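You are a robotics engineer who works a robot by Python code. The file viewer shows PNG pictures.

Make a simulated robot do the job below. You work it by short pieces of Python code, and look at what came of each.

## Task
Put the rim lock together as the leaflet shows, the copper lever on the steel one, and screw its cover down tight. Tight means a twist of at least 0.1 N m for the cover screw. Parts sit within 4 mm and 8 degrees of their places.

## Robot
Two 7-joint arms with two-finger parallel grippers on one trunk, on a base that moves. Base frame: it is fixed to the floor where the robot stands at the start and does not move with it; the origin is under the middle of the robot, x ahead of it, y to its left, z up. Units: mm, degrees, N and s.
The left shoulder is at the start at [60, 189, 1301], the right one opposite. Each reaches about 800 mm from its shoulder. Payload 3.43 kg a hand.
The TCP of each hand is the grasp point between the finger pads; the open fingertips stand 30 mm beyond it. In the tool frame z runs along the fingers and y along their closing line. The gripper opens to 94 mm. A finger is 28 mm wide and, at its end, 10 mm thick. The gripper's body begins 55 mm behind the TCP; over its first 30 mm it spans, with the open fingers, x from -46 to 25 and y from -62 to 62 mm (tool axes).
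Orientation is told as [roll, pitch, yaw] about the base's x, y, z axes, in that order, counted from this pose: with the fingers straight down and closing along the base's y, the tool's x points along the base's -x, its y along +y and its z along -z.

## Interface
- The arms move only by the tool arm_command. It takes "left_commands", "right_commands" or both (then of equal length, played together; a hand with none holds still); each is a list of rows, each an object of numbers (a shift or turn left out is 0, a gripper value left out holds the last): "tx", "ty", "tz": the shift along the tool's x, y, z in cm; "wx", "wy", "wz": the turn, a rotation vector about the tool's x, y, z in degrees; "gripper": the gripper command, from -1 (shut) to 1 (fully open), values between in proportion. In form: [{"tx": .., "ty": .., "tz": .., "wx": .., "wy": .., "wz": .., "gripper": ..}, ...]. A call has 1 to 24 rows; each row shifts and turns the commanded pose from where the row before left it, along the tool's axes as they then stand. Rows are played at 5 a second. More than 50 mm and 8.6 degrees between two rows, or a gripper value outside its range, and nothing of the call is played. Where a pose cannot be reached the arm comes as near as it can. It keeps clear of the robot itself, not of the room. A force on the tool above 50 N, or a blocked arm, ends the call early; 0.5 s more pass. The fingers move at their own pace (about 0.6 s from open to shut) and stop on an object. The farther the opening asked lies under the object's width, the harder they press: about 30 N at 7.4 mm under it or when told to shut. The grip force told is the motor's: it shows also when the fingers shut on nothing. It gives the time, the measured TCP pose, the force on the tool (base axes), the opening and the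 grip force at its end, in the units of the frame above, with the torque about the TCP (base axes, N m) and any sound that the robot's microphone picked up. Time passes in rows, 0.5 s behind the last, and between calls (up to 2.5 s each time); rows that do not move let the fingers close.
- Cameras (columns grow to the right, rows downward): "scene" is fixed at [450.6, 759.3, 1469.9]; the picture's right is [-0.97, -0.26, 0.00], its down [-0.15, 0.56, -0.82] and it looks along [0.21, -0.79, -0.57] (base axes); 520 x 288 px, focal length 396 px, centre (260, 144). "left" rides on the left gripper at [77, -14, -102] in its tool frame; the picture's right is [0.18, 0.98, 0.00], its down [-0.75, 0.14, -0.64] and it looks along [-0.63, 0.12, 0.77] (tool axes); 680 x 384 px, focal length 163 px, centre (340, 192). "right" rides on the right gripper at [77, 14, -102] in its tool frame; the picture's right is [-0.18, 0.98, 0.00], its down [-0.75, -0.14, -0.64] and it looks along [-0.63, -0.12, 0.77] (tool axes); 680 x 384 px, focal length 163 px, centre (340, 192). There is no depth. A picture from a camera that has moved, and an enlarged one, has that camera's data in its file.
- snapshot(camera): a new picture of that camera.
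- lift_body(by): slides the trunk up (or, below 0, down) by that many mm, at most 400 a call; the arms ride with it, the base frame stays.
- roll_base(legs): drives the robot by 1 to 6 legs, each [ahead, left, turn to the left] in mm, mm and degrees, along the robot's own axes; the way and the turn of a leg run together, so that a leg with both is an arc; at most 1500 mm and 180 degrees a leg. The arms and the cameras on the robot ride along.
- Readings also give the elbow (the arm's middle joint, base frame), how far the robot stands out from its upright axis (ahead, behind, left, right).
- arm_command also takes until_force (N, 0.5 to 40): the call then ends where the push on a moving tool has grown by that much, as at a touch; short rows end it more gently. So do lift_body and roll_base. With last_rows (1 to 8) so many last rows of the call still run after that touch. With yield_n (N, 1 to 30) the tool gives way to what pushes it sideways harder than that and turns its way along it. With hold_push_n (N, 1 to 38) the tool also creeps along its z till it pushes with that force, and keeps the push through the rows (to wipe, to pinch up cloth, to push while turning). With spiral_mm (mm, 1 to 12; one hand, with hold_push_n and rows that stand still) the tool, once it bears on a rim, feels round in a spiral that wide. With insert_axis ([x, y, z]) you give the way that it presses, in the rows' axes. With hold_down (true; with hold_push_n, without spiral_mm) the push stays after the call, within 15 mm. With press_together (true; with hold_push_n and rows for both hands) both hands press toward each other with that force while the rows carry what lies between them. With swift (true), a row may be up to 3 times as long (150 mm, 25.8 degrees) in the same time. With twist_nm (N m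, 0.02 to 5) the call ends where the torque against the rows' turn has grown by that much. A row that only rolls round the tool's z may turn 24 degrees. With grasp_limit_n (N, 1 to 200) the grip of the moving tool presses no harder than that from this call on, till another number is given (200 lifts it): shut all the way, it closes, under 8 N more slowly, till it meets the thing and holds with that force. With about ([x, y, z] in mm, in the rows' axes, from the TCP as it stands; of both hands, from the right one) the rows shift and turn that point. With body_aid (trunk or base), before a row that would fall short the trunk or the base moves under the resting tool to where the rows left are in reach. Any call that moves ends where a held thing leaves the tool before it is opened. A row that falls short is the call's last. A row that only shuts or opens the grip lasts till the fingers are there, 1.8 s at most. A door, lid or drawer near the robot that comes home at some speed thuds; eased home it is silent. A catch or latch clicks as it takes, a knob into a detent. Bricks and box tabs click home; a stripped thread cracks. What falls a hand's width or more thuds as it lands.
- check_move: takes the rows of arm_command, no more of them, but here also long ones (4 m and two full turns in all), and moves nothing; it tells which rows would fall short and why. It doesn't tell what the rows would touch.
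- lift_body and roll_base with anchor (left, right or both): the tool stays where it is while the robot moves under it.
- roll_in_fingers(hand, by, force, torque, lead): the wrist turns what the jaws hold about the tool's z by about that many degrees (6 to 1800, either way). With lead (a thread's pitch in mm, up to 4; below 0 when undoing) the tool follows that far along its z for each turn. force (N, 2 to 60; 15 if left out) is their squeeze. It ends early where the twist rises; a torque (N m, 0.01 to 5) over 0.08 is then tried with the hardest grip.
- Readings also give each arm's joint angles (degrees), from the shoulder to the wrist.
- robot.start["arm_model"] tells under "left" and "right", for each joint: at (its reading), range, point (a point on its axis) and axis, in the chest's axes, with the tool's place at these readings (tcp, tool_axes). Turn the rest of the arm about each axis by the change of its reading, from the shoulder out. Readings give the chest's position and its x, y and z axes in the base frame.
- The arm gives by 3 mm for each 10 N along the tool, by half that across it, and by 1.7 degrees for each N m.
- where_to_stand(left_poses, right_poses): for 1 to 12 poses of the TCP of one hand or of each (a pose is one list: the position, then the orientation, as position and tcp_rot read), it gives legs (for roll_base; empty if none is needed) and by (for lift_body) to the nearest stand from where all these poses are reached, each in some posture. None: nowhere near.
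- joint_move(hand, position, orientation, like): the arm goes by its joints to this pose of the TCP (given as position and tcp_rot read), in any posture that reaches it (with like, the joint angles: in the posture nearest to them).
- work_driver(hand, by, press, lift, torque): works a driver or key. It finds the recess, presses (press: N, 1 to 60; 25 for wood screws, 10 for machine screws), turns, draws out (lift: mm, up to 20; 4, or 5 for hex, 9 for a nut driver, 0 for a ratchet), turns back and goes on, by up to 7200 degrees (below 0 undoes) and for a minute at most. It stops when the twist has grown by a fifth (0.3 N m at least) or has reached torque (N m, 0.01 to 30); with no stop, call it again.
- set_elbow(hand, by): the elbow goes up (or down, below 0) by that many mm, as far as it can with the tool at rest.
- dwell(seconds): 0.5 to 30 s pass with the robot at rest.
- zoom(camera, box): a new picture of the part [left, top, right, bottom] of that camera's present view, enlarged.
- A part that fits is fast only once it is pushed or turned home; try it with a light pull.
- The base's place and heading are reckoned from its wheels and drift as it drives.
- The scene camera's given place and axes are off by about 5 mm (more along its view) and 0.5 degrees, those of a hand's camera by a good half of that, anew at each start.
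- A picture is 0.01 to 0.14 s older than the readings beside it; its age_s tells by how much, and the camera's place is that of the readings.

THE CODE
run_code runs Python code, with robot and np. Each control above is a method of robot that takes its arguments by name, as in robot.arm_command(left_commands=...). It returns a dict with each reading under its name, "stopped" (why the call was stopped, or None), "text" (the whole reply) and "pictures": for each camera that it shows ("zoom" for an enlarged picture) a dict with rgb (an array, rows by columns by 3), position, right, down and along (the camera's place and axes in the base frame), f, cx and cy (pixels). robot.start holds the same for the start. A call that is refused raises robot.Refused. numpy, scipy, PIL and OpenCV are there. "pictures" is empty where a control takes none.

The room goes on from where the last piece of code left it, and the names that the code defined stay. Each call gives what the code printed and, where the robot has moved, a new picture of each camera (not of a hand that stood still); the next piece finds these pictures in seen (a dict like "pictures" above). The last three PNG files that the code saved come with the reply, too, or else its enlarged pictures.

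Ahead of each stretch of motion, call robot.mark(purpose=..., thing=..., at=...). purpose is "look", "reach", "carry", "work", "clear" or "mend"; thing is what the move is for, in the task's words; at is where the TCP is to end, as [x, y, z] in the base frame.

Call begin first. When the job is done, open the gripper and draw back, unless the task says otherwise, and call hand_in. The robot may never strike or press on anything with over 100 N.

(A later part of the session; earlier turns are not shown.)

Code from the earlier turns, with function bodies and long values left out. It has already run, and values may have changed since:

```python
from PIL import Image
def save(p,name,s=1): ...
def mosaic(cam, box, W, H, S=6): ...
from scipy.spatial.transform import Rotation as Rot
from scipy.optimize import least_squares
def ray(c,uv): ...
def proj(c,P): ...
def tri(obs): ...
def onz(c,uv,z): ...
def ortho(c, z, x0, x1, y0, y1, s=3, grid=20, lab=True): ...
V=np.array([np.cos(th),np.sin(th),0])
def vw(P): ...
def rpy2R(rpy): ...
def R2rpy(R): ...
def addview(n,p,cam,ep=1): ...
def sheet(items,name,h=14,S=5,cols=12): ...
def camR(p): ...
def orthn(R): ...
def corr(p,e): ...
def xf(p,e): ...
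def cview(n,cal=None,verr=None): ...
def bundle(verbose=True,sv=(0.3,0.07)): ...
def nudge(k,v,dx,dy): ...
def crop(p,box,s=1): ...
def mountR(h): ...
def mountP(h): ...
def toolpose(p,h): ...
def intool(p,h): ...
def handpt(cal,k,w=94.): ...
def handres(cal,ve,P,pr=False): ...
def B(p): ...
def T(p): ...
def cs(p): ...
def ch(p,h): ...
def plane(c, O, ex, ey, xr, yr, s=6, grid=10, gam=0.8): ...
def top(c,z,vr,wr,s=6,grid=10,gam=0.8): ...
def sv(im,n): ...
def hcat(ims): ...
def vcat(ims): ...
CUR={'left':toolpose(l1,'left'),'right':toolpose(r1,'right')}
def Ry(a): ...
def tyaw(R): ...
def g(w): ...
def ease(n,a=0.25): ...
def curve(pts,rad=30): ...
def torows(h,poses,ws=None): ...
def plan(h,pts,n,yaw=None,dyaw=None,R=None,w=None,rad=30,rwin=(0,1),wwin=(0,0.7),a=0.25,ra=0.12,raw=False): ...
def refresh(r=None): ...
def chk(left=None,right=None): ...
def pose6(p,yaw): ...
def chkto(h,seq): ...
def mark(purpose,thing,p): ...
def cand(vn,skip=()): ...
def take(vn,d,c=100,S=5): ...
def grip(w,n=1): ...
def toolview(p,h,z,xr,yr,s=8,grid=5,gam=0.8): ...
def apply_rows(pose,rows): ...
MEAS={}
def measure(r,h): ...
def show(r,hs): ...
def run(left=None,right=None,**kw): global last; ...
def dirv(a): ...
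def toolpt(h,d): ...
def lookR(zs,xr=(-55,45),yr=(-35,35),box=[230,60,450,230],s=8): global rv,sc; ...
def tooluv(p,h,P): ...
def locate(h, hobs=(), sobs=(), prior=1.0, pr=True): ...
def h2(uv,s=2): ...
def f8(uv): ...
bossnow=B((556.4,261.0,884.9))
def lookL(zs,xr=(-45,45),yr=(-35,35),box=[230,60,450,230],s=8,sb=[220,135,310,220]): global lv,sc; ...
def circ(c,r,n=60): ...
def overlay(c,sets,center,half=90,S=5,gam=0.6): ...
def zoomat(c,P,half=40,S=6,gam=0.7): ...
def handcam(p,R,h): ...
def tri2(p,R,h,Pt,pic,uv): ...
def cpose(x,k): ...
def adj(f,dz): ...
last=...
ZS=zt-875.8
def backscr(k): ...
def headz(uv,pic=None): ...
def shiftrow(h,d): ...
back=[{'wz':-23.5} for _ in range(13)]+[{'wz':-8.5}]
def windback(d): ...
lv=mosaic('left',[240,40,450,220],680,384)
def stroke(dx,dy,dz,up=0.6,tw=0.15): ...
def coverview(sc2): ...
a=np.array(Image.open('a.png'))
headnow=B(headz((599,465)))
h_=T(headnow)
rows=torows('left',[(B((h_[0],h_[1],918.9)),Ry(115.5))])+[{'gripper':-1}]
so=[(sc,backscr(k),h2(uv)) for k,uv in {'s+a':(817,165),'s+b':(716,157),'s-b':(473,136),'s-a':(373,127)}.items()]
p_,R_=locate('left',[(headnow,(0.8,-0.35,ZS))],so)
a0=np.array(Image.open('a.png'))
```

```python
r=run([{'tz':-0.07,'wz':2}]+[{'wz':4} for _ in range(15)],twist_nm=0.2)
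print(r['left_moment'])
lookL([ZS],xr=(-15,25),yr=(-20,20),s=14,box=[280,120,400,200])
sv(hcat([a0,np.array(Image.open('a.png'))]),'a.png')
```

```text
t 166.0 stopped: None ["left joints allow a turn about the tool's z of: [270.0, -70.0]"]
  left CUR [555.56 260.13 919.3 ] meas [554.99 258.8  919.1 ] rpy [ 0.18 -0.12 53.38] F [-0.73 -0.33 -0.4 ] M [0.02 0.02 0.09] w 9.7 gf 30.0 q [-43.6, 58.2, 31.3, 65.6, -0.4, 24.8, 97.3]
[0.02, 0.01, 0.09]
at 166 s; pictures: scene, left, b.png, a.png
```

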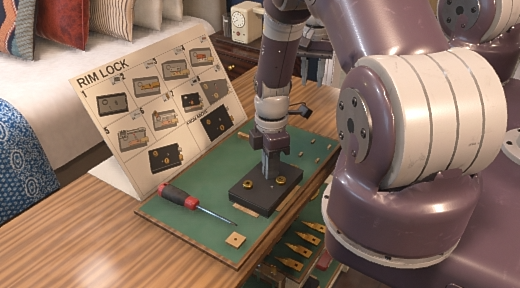

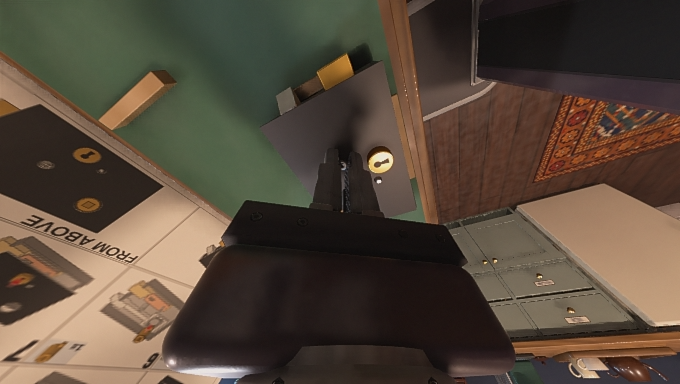

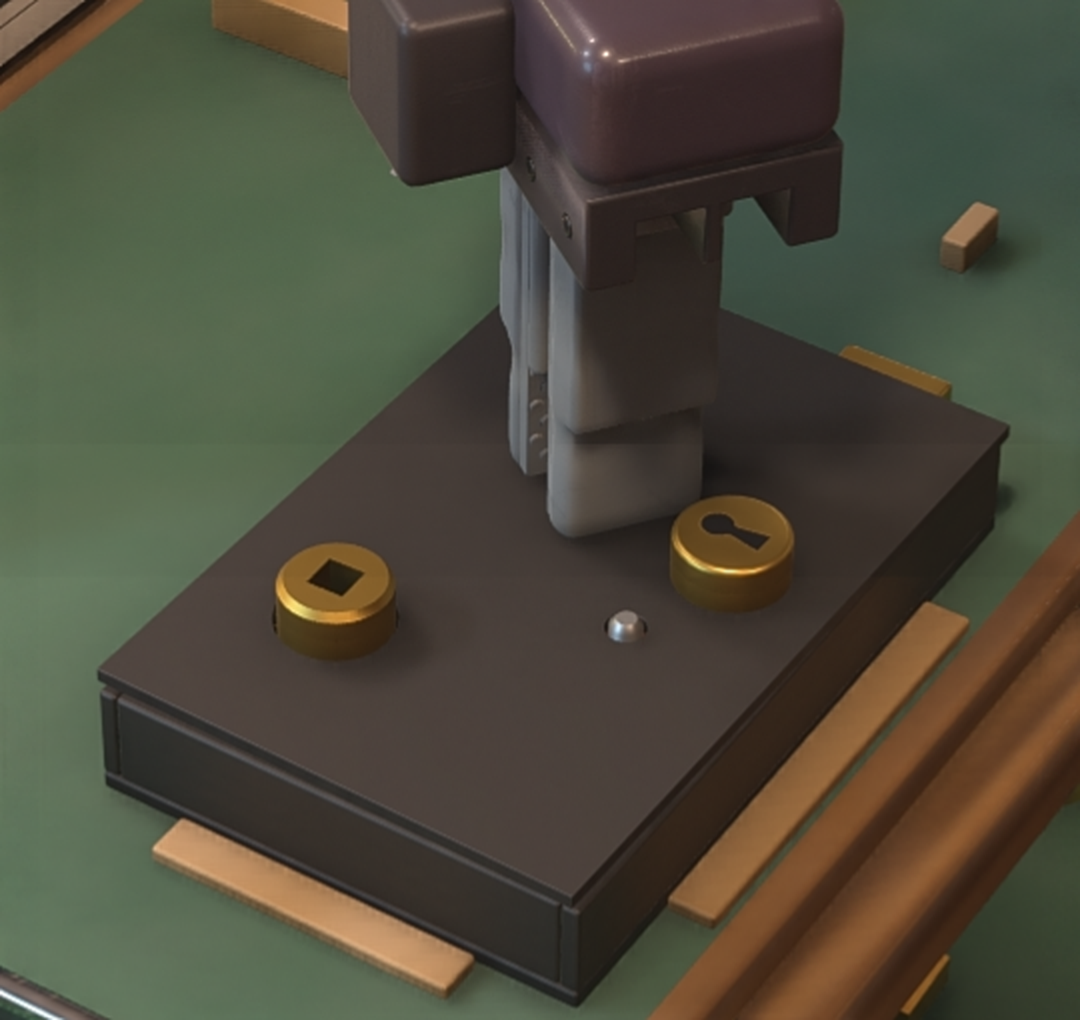

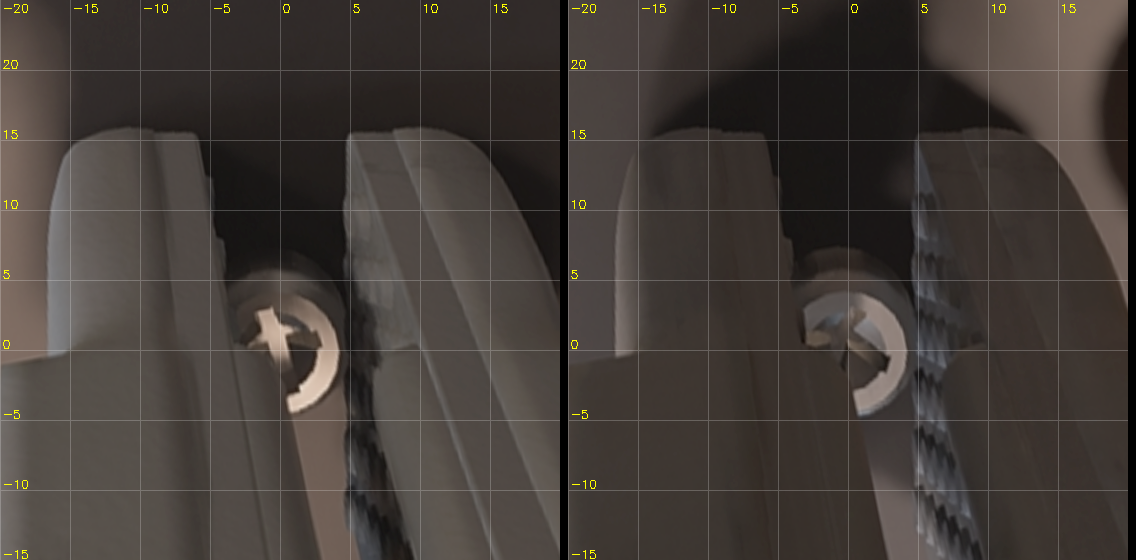

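```python
a1=np.array(Image.open('a.png'))[:,564:]
r=run([{'wz':4} for _ in range(5)],twist_nm=0.06)
print(r['left_moment'])
lookL([ZS],xr=(-15,25),yr=(-20,20),s=14,box=[280,120,400,200])
sv(hcat([a1,np.array(Image.open('a.png'))]),'a.png')
```

```text
t 167.8 stopped: None ["left joints allow a turn about the tool's z of: [250.0, -90.0]"]
  left CUR [555.44 259.93 919.27] meas [555.16 259.47 919.18] rpy [ 0.26  0.23 33.51] F [-0.13  1.43 -1.2 ] M [0.05 0.01 0.03] w 9.8 gf 30.1 q [-43.5, 58.2, 31.2, 65.6, 0.0, 25.0, 76.9]
[0.05, -0.01, 0.03]
at 168 s; pictures: scene, left, b.png, a.png
```

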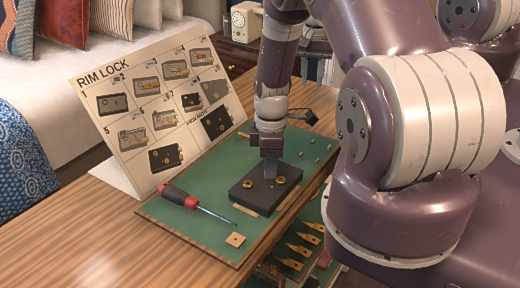

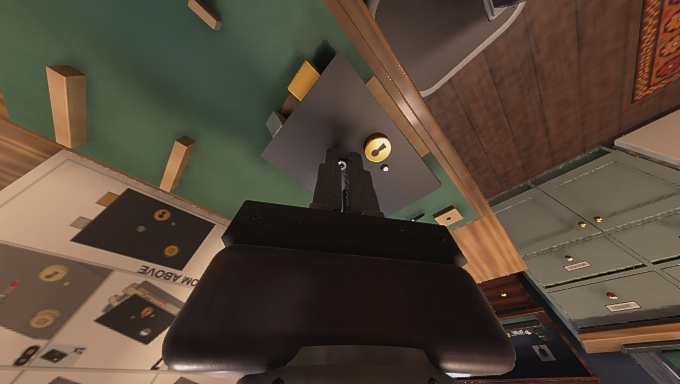

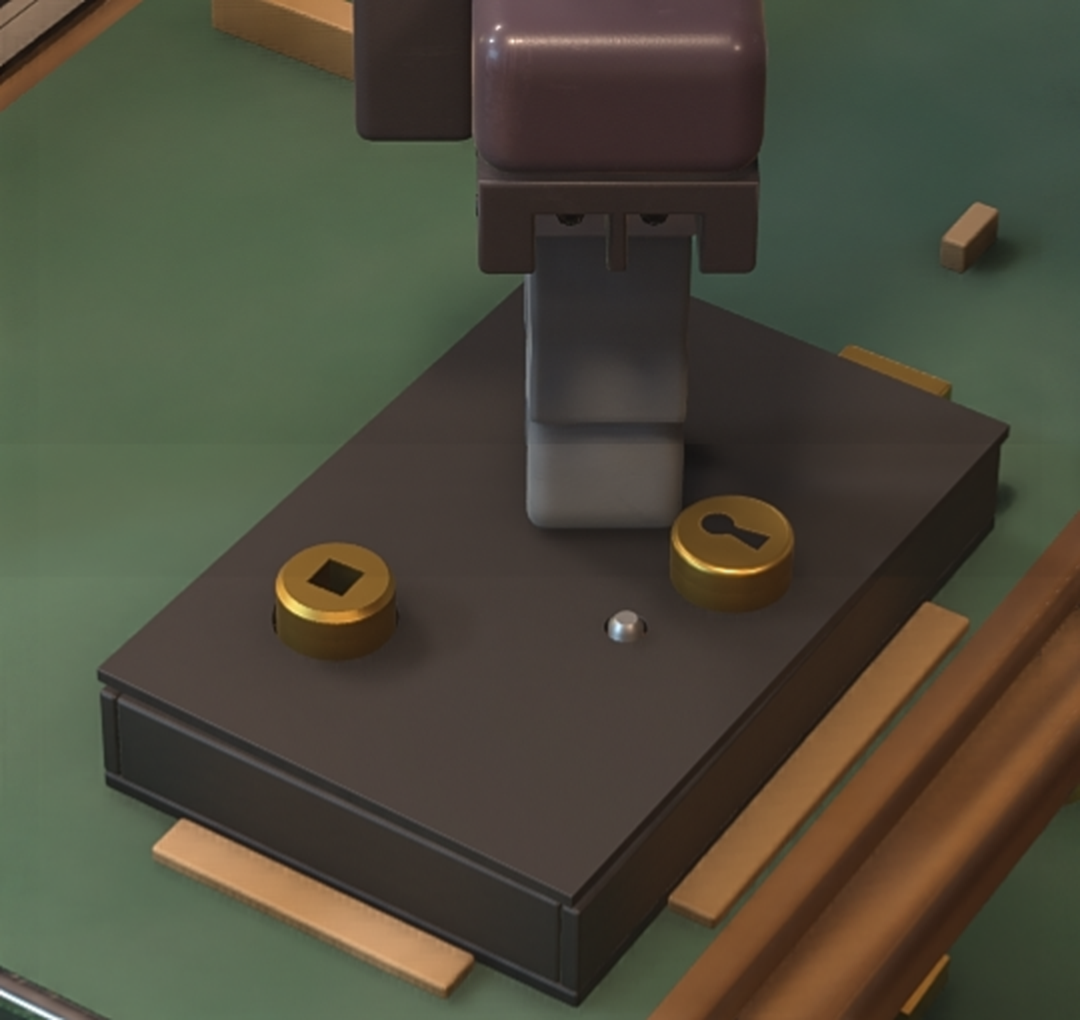

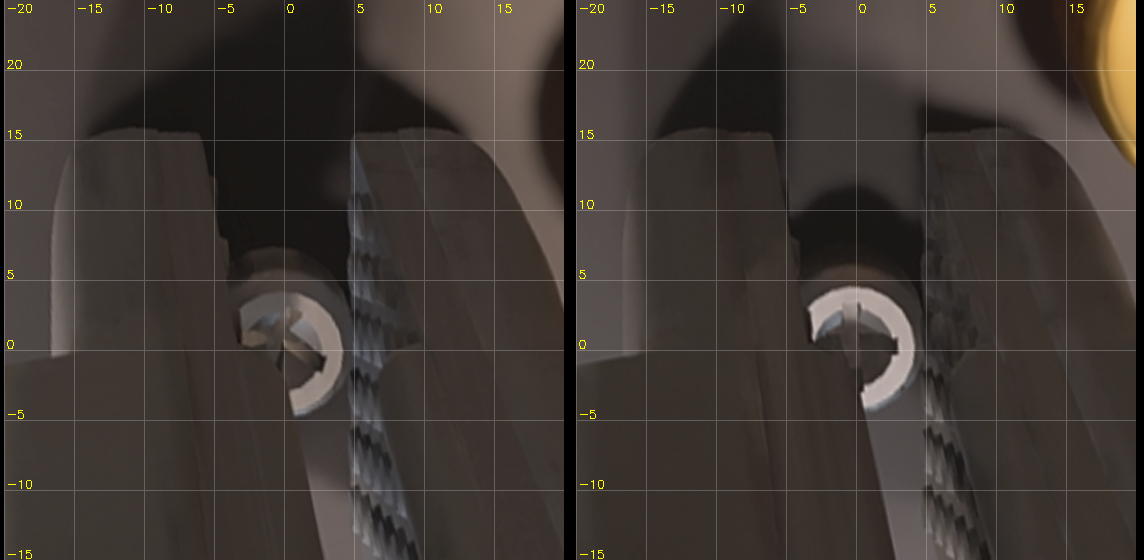

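```python
recess_pic=lv
P,e=tri([(cview('mat'),(642,752)),(cview('r1'),(1221,338)),(cview('l1'),(933,148))]);print('tip',T(P),e);TIP0=P
P,e=tri([(cview('mat'),(400,635)),(cview('l1'),(1108,603))]);print('root',T(P),e)
P,e=tri([(cview('mat'),(208,507)),(cview('l1'),(1173,885))]);print('hang hole',T(P),e)
sv(hcat([top(cview(v),877,(530,770),(380,440),5,10) for v in('l7','l2','r3','mat','l1')]),'a.png')
tp=TIP0+B((8,0,0))
sv(hcat([zoomat(cview('r3'),tp,130,2,0.45),zoomat(cview('r5'),tp,130,2,0.45),zoomat(cview('r1'),tp,40,6,0.45),zoomat(cview('mat'),tp,35,7,0.45)]),'b.png')
```

```text
tip [540.64 412.93 866.88] [0.18 0.06 0.14]
root [644.02 417.74 871.03] [0.02 0.02]
hang hole [729.36 422.54 894.61] [0.15 0.15]
at 168 s; pictures: a.png
```

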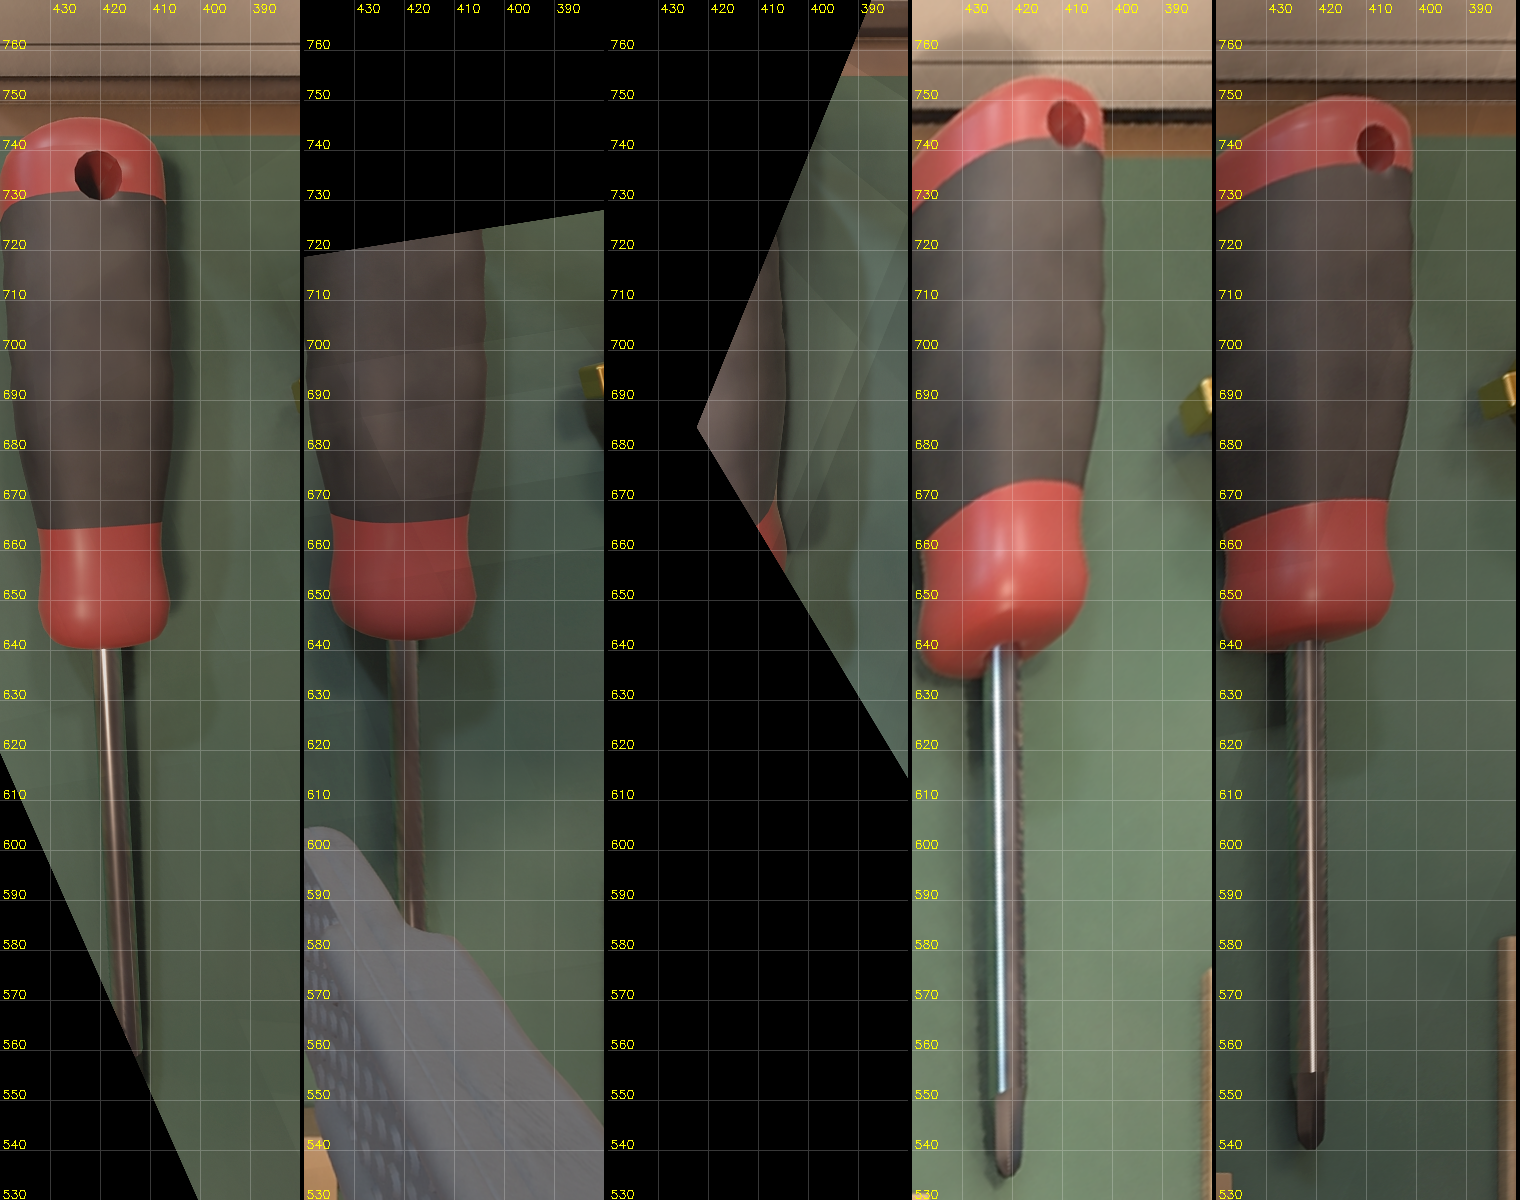

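```python
def pl(v,a,b):
    c=cview(v);o=c['position'];n=np.cross(B(a)-o,B(b)-o);n/=np.linalg.norm(n);return n,n@o
def wpx(px,panel): return 440-(px-304*panel)/5
planes=[pl('l7',(638,wpx(106,0),877),(565,wpx(126,0),877)),pl('l2',(638,wpx(404,1),877),(590,wpx(412,1),877)),pl('mat',(636,wpx(1007,3),877),(555,wpx(1010,3),877)),pl('l1',(638,wpx(1309,4),877),(558,wpx(1311,4),877))]
ax=[]
for v in(540.6,640,700,729.4):
    A=np.array([n for n,_ in planes]+[V*10]);b=np.array([d for _,d in planes]+[v*10]);P=np.linalg.lstsq(A,b,rcond=None)[0];ax.append(P);print(T(P),A@P-b)
tp=TIP0+B((6,0,0));ims=[]
for v,hf,S in[('r5',90,3),('r1',30,9),('mat',30,9),('l1',55,5),('r0',30,9),('l0',30,9)]:
    try: ims.append(zoomat(cview(v),tp,hf,S,0.45))
    except Exception as ex: print(v,'out')
sv(vcat([hcat(ims[:3]),hcat(ims[3:])]),'b.png')
```

```text
[540.6  412.9  867.02] [-0.05  0.11 -0.   -0.06  0.  ]
[640.   418.75 873.78] [ 0.01 -0.03  0.09 -0.07 -0.  ]
[700.   422.29 877.85] [ 0.05 -0.11  0.15 -0.08 -0.  ]
[729.4  424.02 879.85] [ 0.06 -0.15  0.17 -0.08 -0.  ]
at 168 s; pictures: b.png
```

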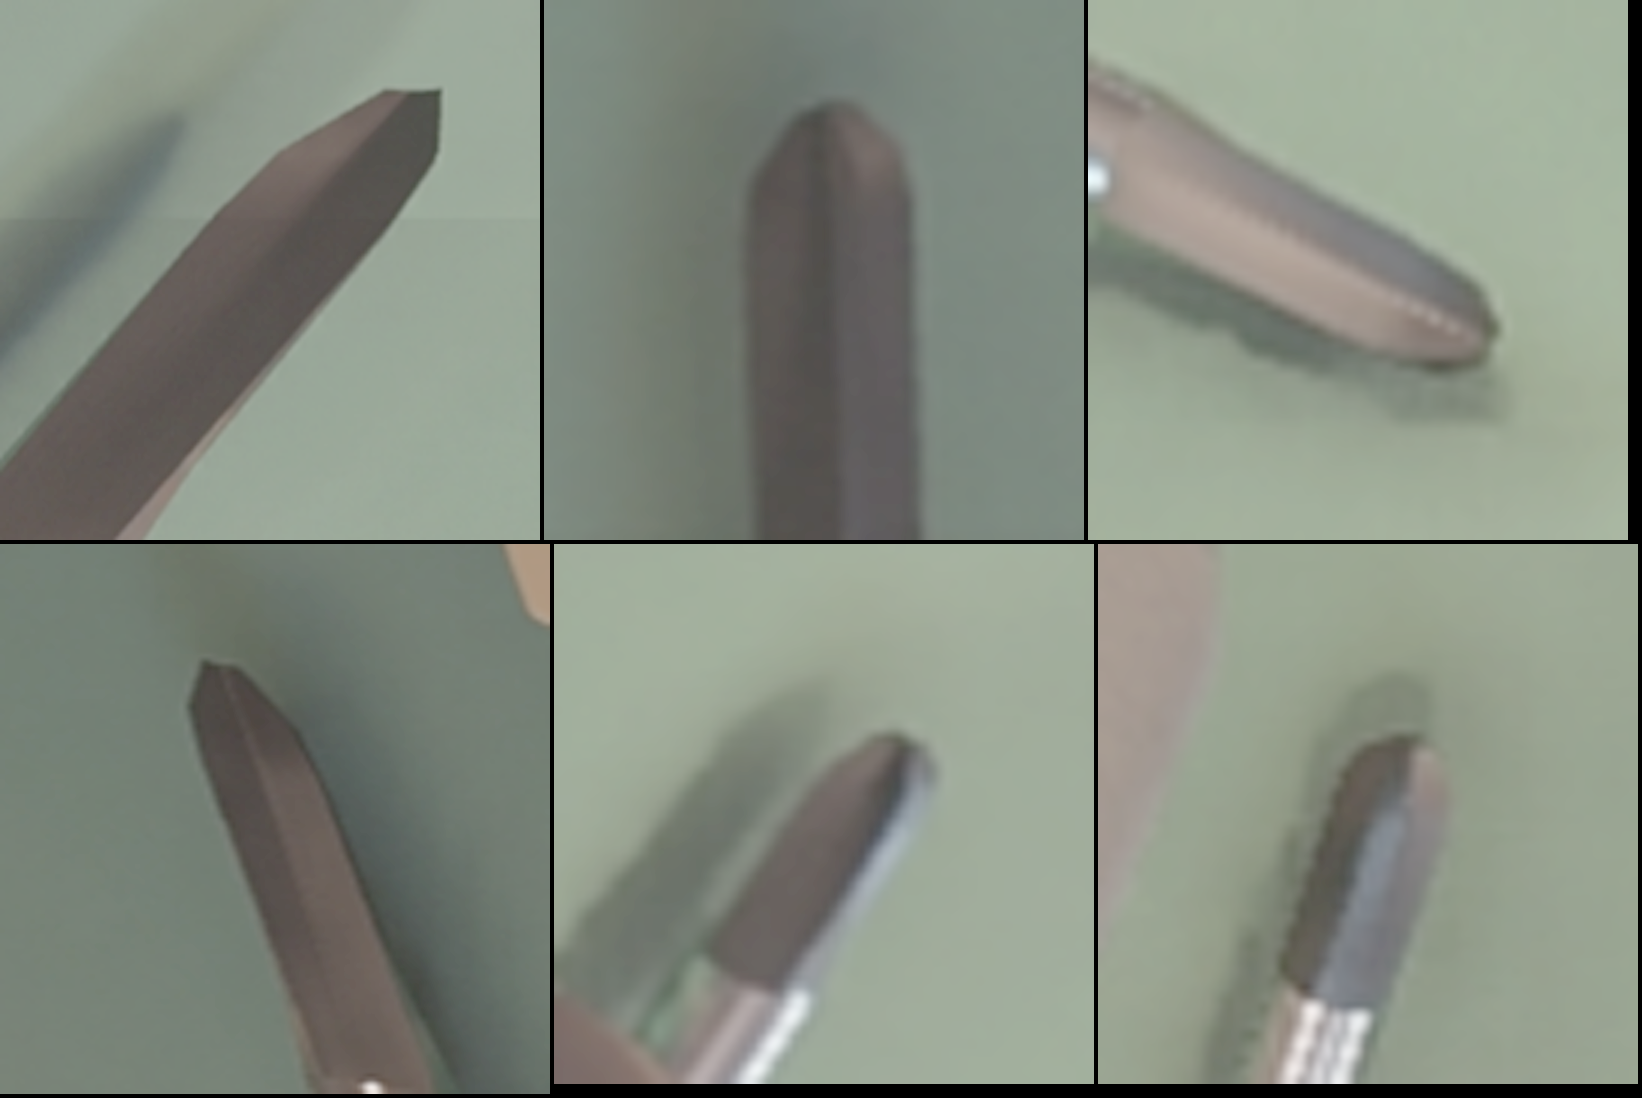

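```python
AX=(ax[0]-ax[3]);AX/=np.linalg.norm(AX)     # toward the tip
G=ax[2]+B((-0.4,-0.4,0));TIPW=ax[0]+B((-0.4,-0.4,0))
def pickpose(al):
    R=Ry(3.37);R=R@Rot.from_rotvec([0,al,0],degrees=True).as_matrix()   # fingers lean toward the tip
    return G-R@np.array([0,0,18.]),R
SCR=B((555.9,260.5,891.6))
def upright(al,phi,h,tipt=None,axt=None):
    pp,Rp=pickpose(al)
    a=Rp.T@AX if axt is None else axt; t=Rp.T@(TIPW-pp) if tipt is None else tipt
    zt_=np.array([0,0,1.])-a*a[2];zt_/=np.linalg.norm(zt_)
    A=np.stack([a,np.cross(zt_,a),zt_],1);d=B(dirv(phi));dn=np.array([0,0,-1.])
    R=np.stack([dn,np.cross(d,dn),d],1)@A.T
    return SCR+[0,0,h]-R@t,R
def interp(a,b,n):
    e=Rot.from_matrix(b[1]@a[1].T).as_rotvec()
    return [(a[0]+(b[0]-a[0])*t,Rot.from_rotvec(e*t).as_matrix()@a[1]) for t in np.linspace(0,1,n+1)[1:]]
pl0=T(CUR['left'][0]);park=(B((620,600,1030)),Ry(-35))
for al in(0,8):
    pk=pickpose(al);print(al,T(pk[0]),T(pk[1][:,2]))
    hv=(pk[0]+[0,0,80],pk[1]);u0=upright(al,118,15)
    seq=[CUR['right'],CUR['right']]+interp(CUR['right'],hv,3)+[pk,hv]+interp(hv,u0,8)+[upright(al,ph,-2.5) for ph in(118,105,90,75,60,45,30)]
    lseq=[(B((pl0[0],pl0[1],1000)),CUR['left'][1])]+[park]*(len(seq)-1)
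    chk(torows('left',lseq),torows('right',seq))
AM=robot.start['arm_model']
def fk(h,q):
    m=AM[h];p=np.array(m['tcp']);R=np.array(m['tool_axes']).T;pts=[]
    for i in range(6,-1,-1):
        Q=Rot.from_rotvec(np.array(m['axis'][i])*np.radians(q[i]-m['at'][i])).as_matrix();c=np.array(m['point'][i]);p=c+Q@(p-c);R=Q@R
    C=np.array(last['chest axes']).T
    return np.array(last['chest position'])+C@p,C@R
def ik(h,pose,q0):
    rg=np.array(AM[h]['range']);q0=np.clip(q0,rg[:,0]+.1,rg[:,1]-.1)
    def f(q):
        p,R=fk(h,q);return np.r_[p-pose[0],Rot.from_matrix(R@pose[1].T).as_rotvec(degrees=True)*3,(q-q0)*0.01]
    s=least_squares(f,q0,bounds=(rg[:,0],rg[:,1]));return s.x,np.linalg.norm(s.fun[:6])
q=np.array(last['right_joint angles']);print(fk('right',q)[0]-CUR['right'][0])
for ps_ in seq[2:]:
    q,e=ik('right',ps_,q);print(q.round(0),round(e,1))
```

```text
0 [699.6  421.89 895.85] [ 0.  0. -1.]
right hand would fall short: row 12, 13, 14, 15, 16, 17, 18, 19, 20, 21, 22 (row 12: joint 6 at its end (1 is at the shoulder); short by 14.0 mm and 8.0 degrees; the last pose is in reach with the trunk moved by 50.0 mm; with body_aid the robot looks for a place from which the rows are in reach)
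8 [702.1  422.03 895.68] [-0.14 -0.01 -0.99]
right hand would fall short: row 5, 6, 7, 13, 14, 15, 16, 17, 18, 19, 20, 21, 22 (row 5: joint 6 at its end (1 is at the shoulder); short by 4.0 mm and 1.0 degrees; the last pose is in reach with the trunk moved by 50.0 mm; with body_aid the robot looks for a place from which the rows are in reach)
[-1.74 -2.16  1.16]
[  8.  63. -13. 109.   1.  23.  36.] 0.0
[-11.  71. -15.  95.   3.  34.  30.] 0.0
[-26.  85. -12.  59.   4.  55.  20.] 3.1
[-26. 100. -12.  44.   4.  55.  20.] 4.7
[-26.  85. -12.  58.   4.  55.  20.] 3.1
[-22.  72.  -6.  79.  17.  36.  -7.] 0.0
[-16.  61.   3.  89.  45.  27. -51.] 0.0
[ -9.  54.  14.  91.  67.  33. -92.] 0.0
[  -2.   52.   19.   92.   72.   44. -116.] 0.0
[   5.   69.  -12.  109.   70.   55. -135.] 1.8
[   8.   67.  -12.  115.   68.   55. -150.] 34.0
[  11.   65.  -12.  118.   63.   55. -164.] 64.4
[  12.   63.  -12.  120.   54.   55. -172.] 92.6
[  12.   66.  -12.  118.   53.   55. -172.] 90.5
[  15.   66.  -12.  121.   61.   55. -172.] 80.1
[  18.   65.  -12.  125.   70.   55. -172.] 73.0
[  20.   25.   57.   93.   83.   55. -172.] 71.0
[  19.   -3.   95.   77.   97.   55. -168.] 64.0
[  17.   -7.   95.   85.  113.   55. -172.] 62.1
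[  10.  -12.   95.   93.  133.   55. -172.] 67.3
at 168 s; pictures: scene
```

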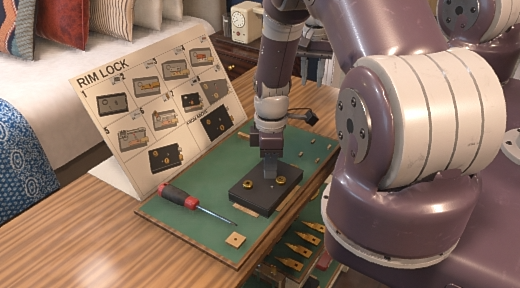

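```python
al=3
pk=pickpose(al);tipt=pk[1].T@(TIPW-pk[0]);axt=pk[1].T@AX;print(tipt,axt)
qpk,e=ik('right',pk,np.array([-26,95,-8,48,3,48,20.]));print(qpk,e)
hv=(pk[0]+[0,0,60],pk[1]);qhv,e=ik('right',hv,qpk);print(qhv,e)
q=np.array([15,70,0,95,-60,-95,-20.])
for ph in(125,118,105,90,75,60,45,30,20):
    q,e=ik('right',upright(al,ph,-2.5),q);print(ph,q.round(0),round(e,1))
print('left')
q=np.array([-20,70,20,100,50,-95,0.])
for ph in(-50,-64,-80,-95,-110,-125,-140):
    q,e=ik('left',upright(al,ph,-2.5),q);print(ph,q.round(0),round(e,1))
```

```text
[158.89  -0.01  37.17] [ 0.99 -0.    0.12]
[-26.66  94.1   -7.62  49.34   1.45  46.98  22.31] 0.000329126902147309
[-26.67  82.8   -6.93  60.25   1.46  46.66  22.31] 0.0013017212185138047
125 [  13.   85.   -4.   76. -138. -100.   16.] 0.0
118 [  16.   82.   -2.   81. -134.  -96.   14.] 0.0
105 [  20.   78.    1.   90. -126.  -89.    9.] 0.0
90 [  24.   73.    6.  100. -114.  -83.    0.] 0.0
75 [  27.   70.   11.  109. -101.  -81.  -10.] 0.0
60 [ 29.  69.  17. 116. -86. -84. -22.] 0.0
45 [ 26.  70.  23. 122. -70. -95. -32.] 0.0
30 [  15.   72.   28.  125.  -50. -115.  -33.] 0.0
20 [  -1.   43.   74.   97.  -21. -115.  -12.] 0.0
left
-50 [ -36.   64.   28.  112.  -14. -107.   -6.] 0.0
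-64 [-24.  64.  26. 109. -40. -98. -12.] 0.0
-80 [-16.  65.  21. 103. -63. -88.  -9.] 0.0
-95 [-13.  69.  16.  94. -82. -83.   1.] 0.0
-110 [-13.  74.  10.  83. -98. -85.  12.] 0.0
-125 [ -15.   82.    4.   70. -111.  -92.   23.] 0.0
-140 [ -18.   93.   -4.   51. -120. -104.   33.] 0.0
at 168 s; pictures: none, as the robot has not moved
```

```python
def sm(t,a,b): x=np.clip((t-a)/(b-a),0,1);return x*x*(3-2*x)
def lin(t,a,b): return np.clip((t-a)/(b-a),0,1)
def uppath(start,end,n=24):
    p0,R0_=start;p1,R1=end
    y0=np.degrees(np.arctan2(*T(R0_[:,1])[[1,0]]));y1=np.degrees(np.arctan2(*T(R1[:,1])[[1,0]]));dy=(y1-y0+180)%360-180
    Rz=lambda a:Rot.from_rotvec([0,0,a],degrees=True).as_matrix()
    e=Rot.from_matrix(R0_.T@Rz(-dy)@R1).as_rotvec()
    t0,t1=T(p0),T(p1)
    c=curve([p0,B((t0[0]-4,t0[1],t0[2]+75)),B((t0[0]-45,t0[1]-30,1065)),B((t1[0]+10,t1[1]+25,t1[2]+18)),p1],45)
    u=ease(n,0.2);u=u**0.85
    up_=np.r_[0,ease(17,0.2),np.ones(n-18)];uy=np.r_[0,ease(n-1,0.2)]**1.15
    return [(c(a),Rz(dy*b2)@R0_@Rot.from_rotvec(e*b1).as_matrix()) for a,b1,b2 in zip(u,up_,uy)]
path=uppath(pk,upright(al,118,10))
q=qpk;prev=pk
for P,R in path:
    q,e=ik('right',(P,R),q);tip=T(P+R@tipt);butt=T(P+R@(tipt-205*axt));cam=T(P+R@np.array([100,14,-105]));ft=T(P+R@np.array([0,0,35]))
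    lf_=min((772+(x[2]-861)*0.57-x[0])*0.87 for x in(butt,ft))
    print(q.round(0),'e%.1f'%e,'tip',tip.round(0),'cam',cam.round(0),'leaf %.0f'%lf_,'step %.0f %.1f'%(np.linalg.norm(P-prev[0]),np.degrees(Rot.from_matrix(R@prev[1].T).magnitude())));prev=(P,R)
```

```text
[-27.  93.  -7.  51.   1.  47.  22.] e0.0 tip [540. 412. 873.] cam [ 605.  430. 1012.] leaf 37 step 6 0.0
[-27.  89.  -6.  56.   1.  43.  23.] e0.0 tip [540. 411. 881.] cam [ 602.  429. 1022.] leaf 44 step 13 1.4
[-28.  82.  -4.  64.  -2.  36.  23.] e0.0 tip [542. 406. 888.] cam [ 594.  426. 1032.] leaf 54 step 17 4.2
[-28.  75.  -2.  73.  -6.  27.  24.] e0.0 tip [546. 398. 892.] cam [ 583.  418. 1041.] leaf 67 step 19 6.3
[-29.  68.   2.  82. -13.  16.  28.] e0.0 tip [551. 386. 896.] cam [ 572.  405. 1048.] leaf 82 step 20 7.4
[-29.  57.  14.  83. -30.   7.  39.] e0.0 tip [558. 373. 899.] cam [ 561.  389. 1053.] leaf 98 step 19 7.7
[-28.  38.  47.  68. -40.   3.  44.] e0.0 tip [565. 361. 902.] cam [ 553.  370. 1055.] leaf 116 step 18 7.9
[-26.  24.  67.  59. -41.  -2.  38.] e0.0 tip [574. 350. 905.] cam [ 546.  351. 1057.] leaf 133 step 18 8.0
[-24.  16.  77.  58. -40. -10.  31.] e0.0 tip [583. 342. 908.] cam [ 543.  332. 1057.] leaf 146 step 17 8.1
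[-21.  11.  81.  61. -43. -19.  27.] e0.0 tip [592. 336. 911.] cam [ 542.  311. 1055.] leaf 160 step 17 8.2
[-16.   8.  84.  64. -49. -30.  24.] e0.0 tip [600. 330. 913.] cam [ 542.  290. 1051.] leaf 174 step 16 8.3
[-11.   7.  86.  65. -57. -40.  22.] e0.0 tip [606. 325. 913.] cam [ 545.  269. 1043.] leaf 187 step 16 8.4
[ -5.  10.  86.  64. -65. -50.  21.] e0.0 tip [611. 323. 912.] cam [ 549.  249. 1033.] leaf 200 step 16 8.4
[  1.  15.  86.  61. -74. -60.  19.] e0.0 tip [614. 322. 910.] cam [ 554.  232. 1021.] leaf 212 step 16 8.5
[  6.  21.  84.  57. -82. -69.  19.] e0.0 tip [614. 324. 910.] cam [ 561.  217. 1009.] leaf 224 step 16 8.6
[ 10.  28.  81.  53. -91. -77.  19.] e0.0 tip [610. 325. 911.] cam [567. 205. 999.] leaf 237 step 15 8.3
[ 12.  34.  78.  49. -98. -84.  20.] e0.0 tip [602. 323. 914.] cam [572. 194. 992.] leaf 250 step 15 7.4
[  14.   38.   74.   46. -105.  -89.   22.] e0.0 tip [593. 315. 916.] cam [577. 181. 991.] leaf 261 step 15 6.6
[  15.   41.   71.   43. -112.  -92.   23.] e0.0 tip [583. 302. 916.] cam [582. 167. 992.] leaf 272 step 15 6.5
[  16.   45.   68.   40. -119.  -96.   24.] e0.0 tip [573. 289. 916.] cam [588. 155. 991.] leaf 282 step 15 6.5
[  16.   49.   64.   37. -124. -100.   25.] e0.0 tip [565. 277. 912.] cam [594. 146. 988.] leaf 289 step 13 6.1
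[  16.   53.   61.   34. -128. -103.   25.] e0.0 tip [560. 268. 907.] cam [601. 140. 982.] leaf 291 step 11 5.0
[  16.   56.   59.   32. -131. -105.   25.] e0.0 tip [557. 262. 903.] cam [605. 137. 978.] leaf 293 step 7 3.3
[  16.   57.   58.   32. -132. -106.   25.] e0.0 tip [556. 261. 902.] cam [606. 136. 977.] leaf 293 step 2 1.1
at 168 s; pictures: none, as the robot has not moved
```

```python
measure(last,'right');CUR['right']=(0.5*(CUR['right'][0]+MEAS['right'][0]),orthn(CUR['right'][1]+MEAS['right'][1]))
p=T(CUR['left'][0]);tk=T(pk[0])
mark('clear','cover screw',(620,610,1030))
run(grip(16))
mark('reach','screwdriver',tk)
Lr=plan('left',[(p[0],p[1],995),(620,610,1030)],15,yaw=-35,rad=40,rwin=(0.25,1))+[{} for _ in range(4)]
Lr[6]['gripper']=g(60)
Rr=[{},{}]+plan('right',[(tk[0]-8,tk[1]-10,1010),(tk[0]+2,tk[1],945)],17,R=pk[1],w=52,rad=55,rwin=(0.05,0.85))
res=robot.check_move(left_commands=Lr,right_commands=Rr)['text'];print(res)
if res.startswith('every'):
    run(Lr,Rr)
    rv=mosaic('right',[230,0,450,230],680,384)
    d=CUR['right'][1].T@(G-CUR['right'][0]);print(d)
    sv(toolview(rv,'right',d[2],(-60,110),(-35,35),6),'a.png')
    sc=mosaic('scene',[140,135,310,240],520,288);save(sc,'b.png',1.3)
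```

```text
t 168.3 stopped: None ["left joints allow a turn about the tool's z of: [250.0, -90.0]"]
  left CUR [555.4  259.8  919.16] meas [555.31 259.48 918.9 ] rpy [-0.13  0.13 33.31] F [ 0.75 -0.39  0.4 ] M [0.02 0.01 0.  ] w 15.6 gf 0.0 q [-43.4, 58.0, 31.5, 65.9, 0.2, 24.4, 76.6]
every row is in reach
t 173.1 stopped: None ["left joints allow a turn about the tool's z of: [130.0, -210.0]", "right joints allow a turn about the tool's z of: [150.0, -190.0]"]
  left CUR [ 619.49  609.44 1032.48] meas [ 619.49  609.44 1032.48] rpy [  0.11  -0.1  -35.29] F [0.39 0.44 0.3 ] M [-0.03 -0.01  0.01] w 60.3 gf 0.0 q [6.8, 31.3, 35.9, 88.5, 0.0, 24.0, -42.1]
  right CUR [702.18 421.8  945.29] meas [701.32 421.48 945.96] rpy [-0.13  2.71  3.37] F [ 0.37 -0.51 -0.7 ] M [ 0.01 -0.02 -0.03] w 51.7 gf 0.0 q [-26.5, 86.3, -13.1, 64.7, 1.3, 44.6, 22.2]
[-0.79  0.31 67.48]
at 173 s; pictures: scene, right, left, a.png, b.png
```

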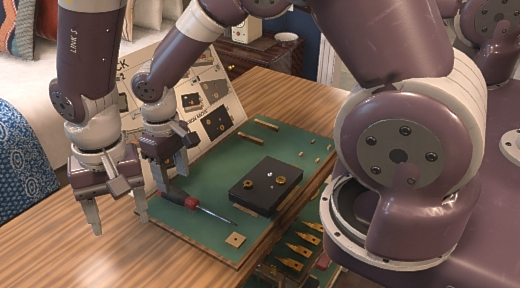

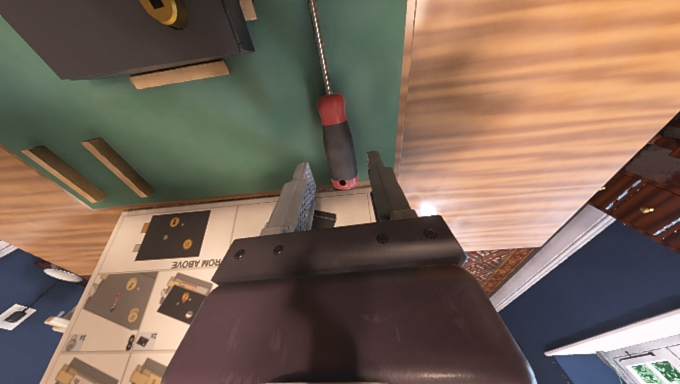

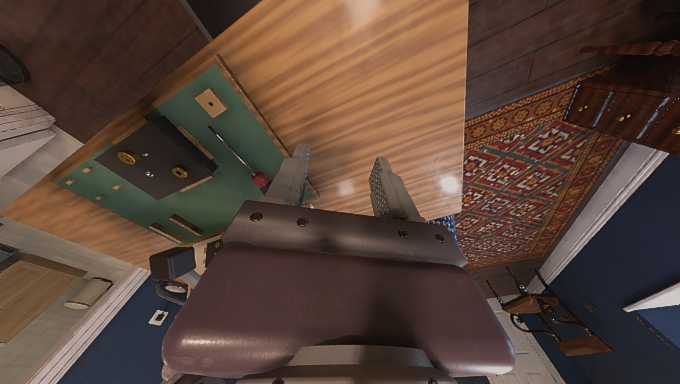

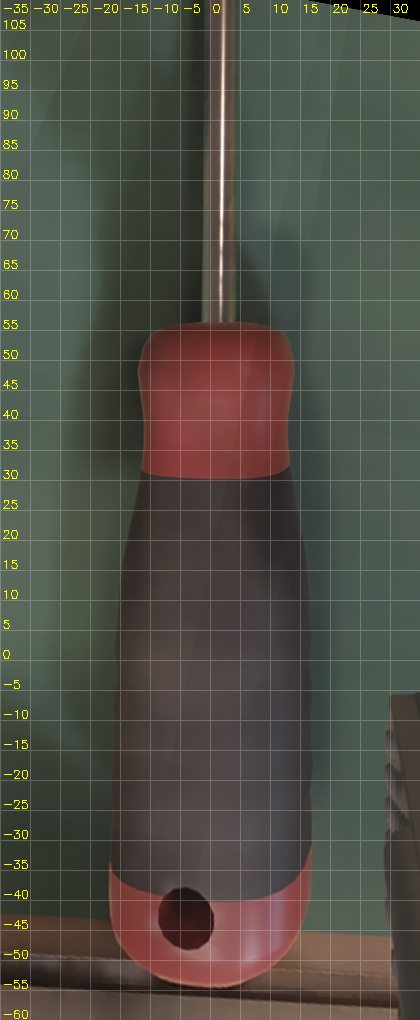

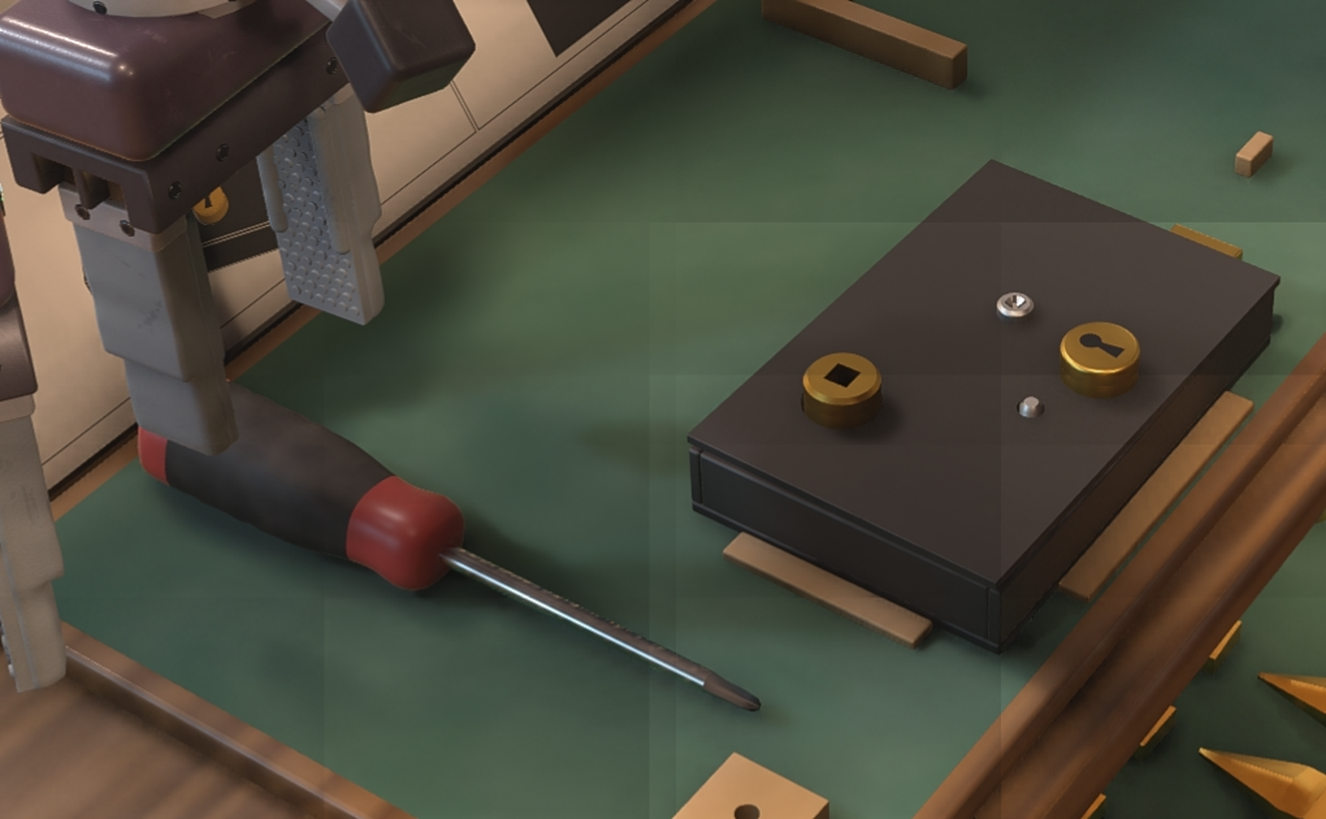

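```python
print(pk, tipt, axt, SCR, T(SCR))
print(CUR, MEAS)
```

```text
(array([794.32, 194.53, 895.83]), array([[-0.97,  0.24, -0.05],
       [ 0.24,  0.97,  0.01],
       [ 0.05,  0.  , -1.  ]])) [158.89  -0.01  37.17] [ 0.99 -0.    0.12] [608.22  83.4  891.6 ] [555.9 260.5 891.6]
{'left': (array([ 772.7 ,  397.65, 1032.48]), array([[-0.61,  0.79,  0.  ],
       [ 0.79,  0.61, -0.  ],
       [-0.  ,  0.  , -1.  ]])), 'right': (array([795.84, 193.91, 945.29]), array([[-0.97,  0.24, -0.05],
       [ 0.24,  0.97,  0.01],
       [ 0.05, -0.  , -1.  ]]))} {'left': (array([ 772.7 ,  397.65, 1032.48]), array([[-0.61,  0.79,  0.  ],
       [ 0.79,  0.61, -0.  ],
       [-0.  ,  0.  , -1.  ]])), 'right': (array([794.93, 193.86, 945.96]), array([[-0.97,  0.24, -0.05],
       [ 0.24,  0.97,  0.01],
       [ 0.05, -0.  , -1.  ]]))}
at 173 s; pictures: none, as the robot has not moved
```

```python
s=robot.snapshot(camera='scene')['pictures']['scene']
m=mosaic('scene',[120,60,400,250],520,288,S=4)
save(m,'sc.png',1)
r=robot.snapshot(camera='right')['pictures']['right'];save(r,'r.png',2)
Rz=lambda a:Rot.from_rotvec([0,0,a],degrees=True).as_matrix()
def uppath2(start,end,tt,n=24,np_=18,ypow=1.0,y0i=1,zup=940):
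    p0,R0_=start;p1,R1=end
    y0=np.degrees(np.arctan2(*T(R0_[:,1])[[1,0]]));y1=np.degrees(np.arctan2(*T(R1[:,1])[[1,0]]));dy=(y1-y0+180)%360-180
    e=Rot.from_matrix(R0_.T@Rz(-dy)@R1).as_rotvec()
    t0,t1=T(p0+R0_@tt),T(p1+R1@tt)
    c=curve([B(t0),B((t0[0],t0[1],zup)),B((t1[0],t1[1],zup)),B(t1)],40)
    u=ease(n,0.15)
    up_=np.r_[0,ease(np_,0.15),np.ones(n-np_-1)];uy=np.r_[np.zeros(y0i),ease(n-y0i,0.15)]**ypow
    out=[]
    for a,b1,b2 in zip(u,up_,uy):
        R=Rz(dy*b2)@R0_@Rot.from_rotvec(e*b1).as_matrix()
        out.append((c(a)-R@tt,R))
    return out
end=upright(al,115,12)
P=uppath2(pk,end,tipt)
q=np.array([-26.5,86.3,-13.1,64.7,1.3,44.6,22.2]);q,_=ik('right',pk,q);print(q)
pr=pk
for p in P:
    q,e=ik('right',p,q)
    print(T(p[0]).round(0),T(p[0]+p[1]@tipt).round(0),round(np.linalg.norm(p[0]-pr[0]),1),round(np.degrees(Rot.from_matrix(pr[1].T@p[1]).magnitude()),1),q.round(0),round(e,1));pr=p
print(AM['right']['range'])
```

```text
[-26.46  96.53 -13.41  52.99   1.59  46.62  21.99]
[701. 422. 898.] [540. 412. 869.] 2.4 0.0 [-26.  96. -13.  54.   2.  47.  22.] 0.0
[699. 425. 909.] [540. 412. 876.] 11.6 2.0 [-27.  93. -13.  58.   1.  43.  22.] 0.0
[696. 434. 930.] [540. 412. 886.] 23.4 5.3 [-29.  86. -12.  68.  -2.  36.  22.] 0.0
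[689. 447. 956.] [540. 412. 897.] 29.1 7.3 [-31.  78. -10.  78.  -6.  27.  23.] 0.0
[679. 458. 981.] [540. 412. 908.] 29.3 7.6 [-33.  72.  -9.  86. -11.  18.  24.] 0.0
[ 667.  466. 1005.] [540. 410. 919.] 27.9 7.6 [-34.  65.  -6.  94. -22.   9.  31.] 0.0
[ 654.  468. 1027.] [541. 405. 929.] 25.7 7.6 [-35.  43.  28.  82. -38.   4.  43.] 0.0
[ 641.  464. 1046.] [542. 396. 935.] 23.2 7.6 [-34.  35.  34.  87.  -1.  -6.   1.] 0.0
[ 627.  456. 1060.] [543. 385. 939.] 21.7 7.6 [-33.  31.  35.  95. -15. -16.   8.] 0.0
[ 612.  444. 1071.] [544. 374. 940.] 21.3 7.6 [-30.  27.  38. 101. -22. -27.   8.] 0.0
[ 599.  430. 1079.] [545. 363. 940.] 21.9 7.6 [-26.  24.  41. 106. -30. -37.   6.] 0.0
[ 586.  412. 1087.] [546. 352. 940.] 22.8 7.6 [-20.  23.  43. 109. -39. -47.   4.] 0.0
[ 575.  392. 1093.] [548. 341. 940.] 23.7 7.6 [-12.  24.  45. 110. -50. -55.   1.] 0.0
[ 565.  370. 1097.] [549. 330. 940.] 24.4 7.6 [ -4.  26.  46. 109. -63. -62.  -1.] 0.0
[ 558.  346. 1101.] [550. 319. 940.] 25.1 7.6 [  4.  29.  45. 107. -76. -67.  -1.] 0.0
[ 554.  321. 1103.] [551. 308. 940.] 25.7 7.6 [ 11.  34.  44. 103. -89. -72.  -0.] 0.0
[ 552.  295. 1103.] [552. 297. 940.] 26.0 7.6 [  17.   40.   41.   97. -101.  -78.    2.] 0.0
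[ 553.  273. 1102.] [553. 286. 939.] 22.8 6.8 [  20.   46.   38.   90. -110.  -83.    5.] 0.0
[ 556.  257. 1099.] [554. 275. 937.] 15.6 5.6 [  21.   50.   35.   85. -116.  -87.    8.] 0.0
[ 558.  248. 1094.] [555. 265. 932.] 11.1 5.4 [  21.   54.   33.   80. -122.  -90.   11.] 0.0
[ 561.  243. 1085.] [556. 261. 923.] 10.8 5.4 [  20.   58.   30.   75. -126.  -93.   13.] 0.0
[ 562.  244. 1075.] [556. 260. 913.] 10.0 4.9 [  18.   62.   28.   71. -129.  -95.   15.] 0.0
[ 563.  244. 1068.] [556. 260. 906.] 6.8 3.4 [  17.   65.   27.   68. -131.  -97.   16.] 0.0
[ 563.  244. 1066.] [556. 260. 904.] 2.4 1.2 [  17.   66.   26.   67. -132.  -97.   16.] 0.0
[[-129.0, 129.0], [-18.0, 155.0], [-26.0, 95.0], [2.0, 147.0], [-164.0, 164.0], [-115.0, 55.0], [-172.0, 172.0]]
at 173 s; pictures: sc.png, r.png
```

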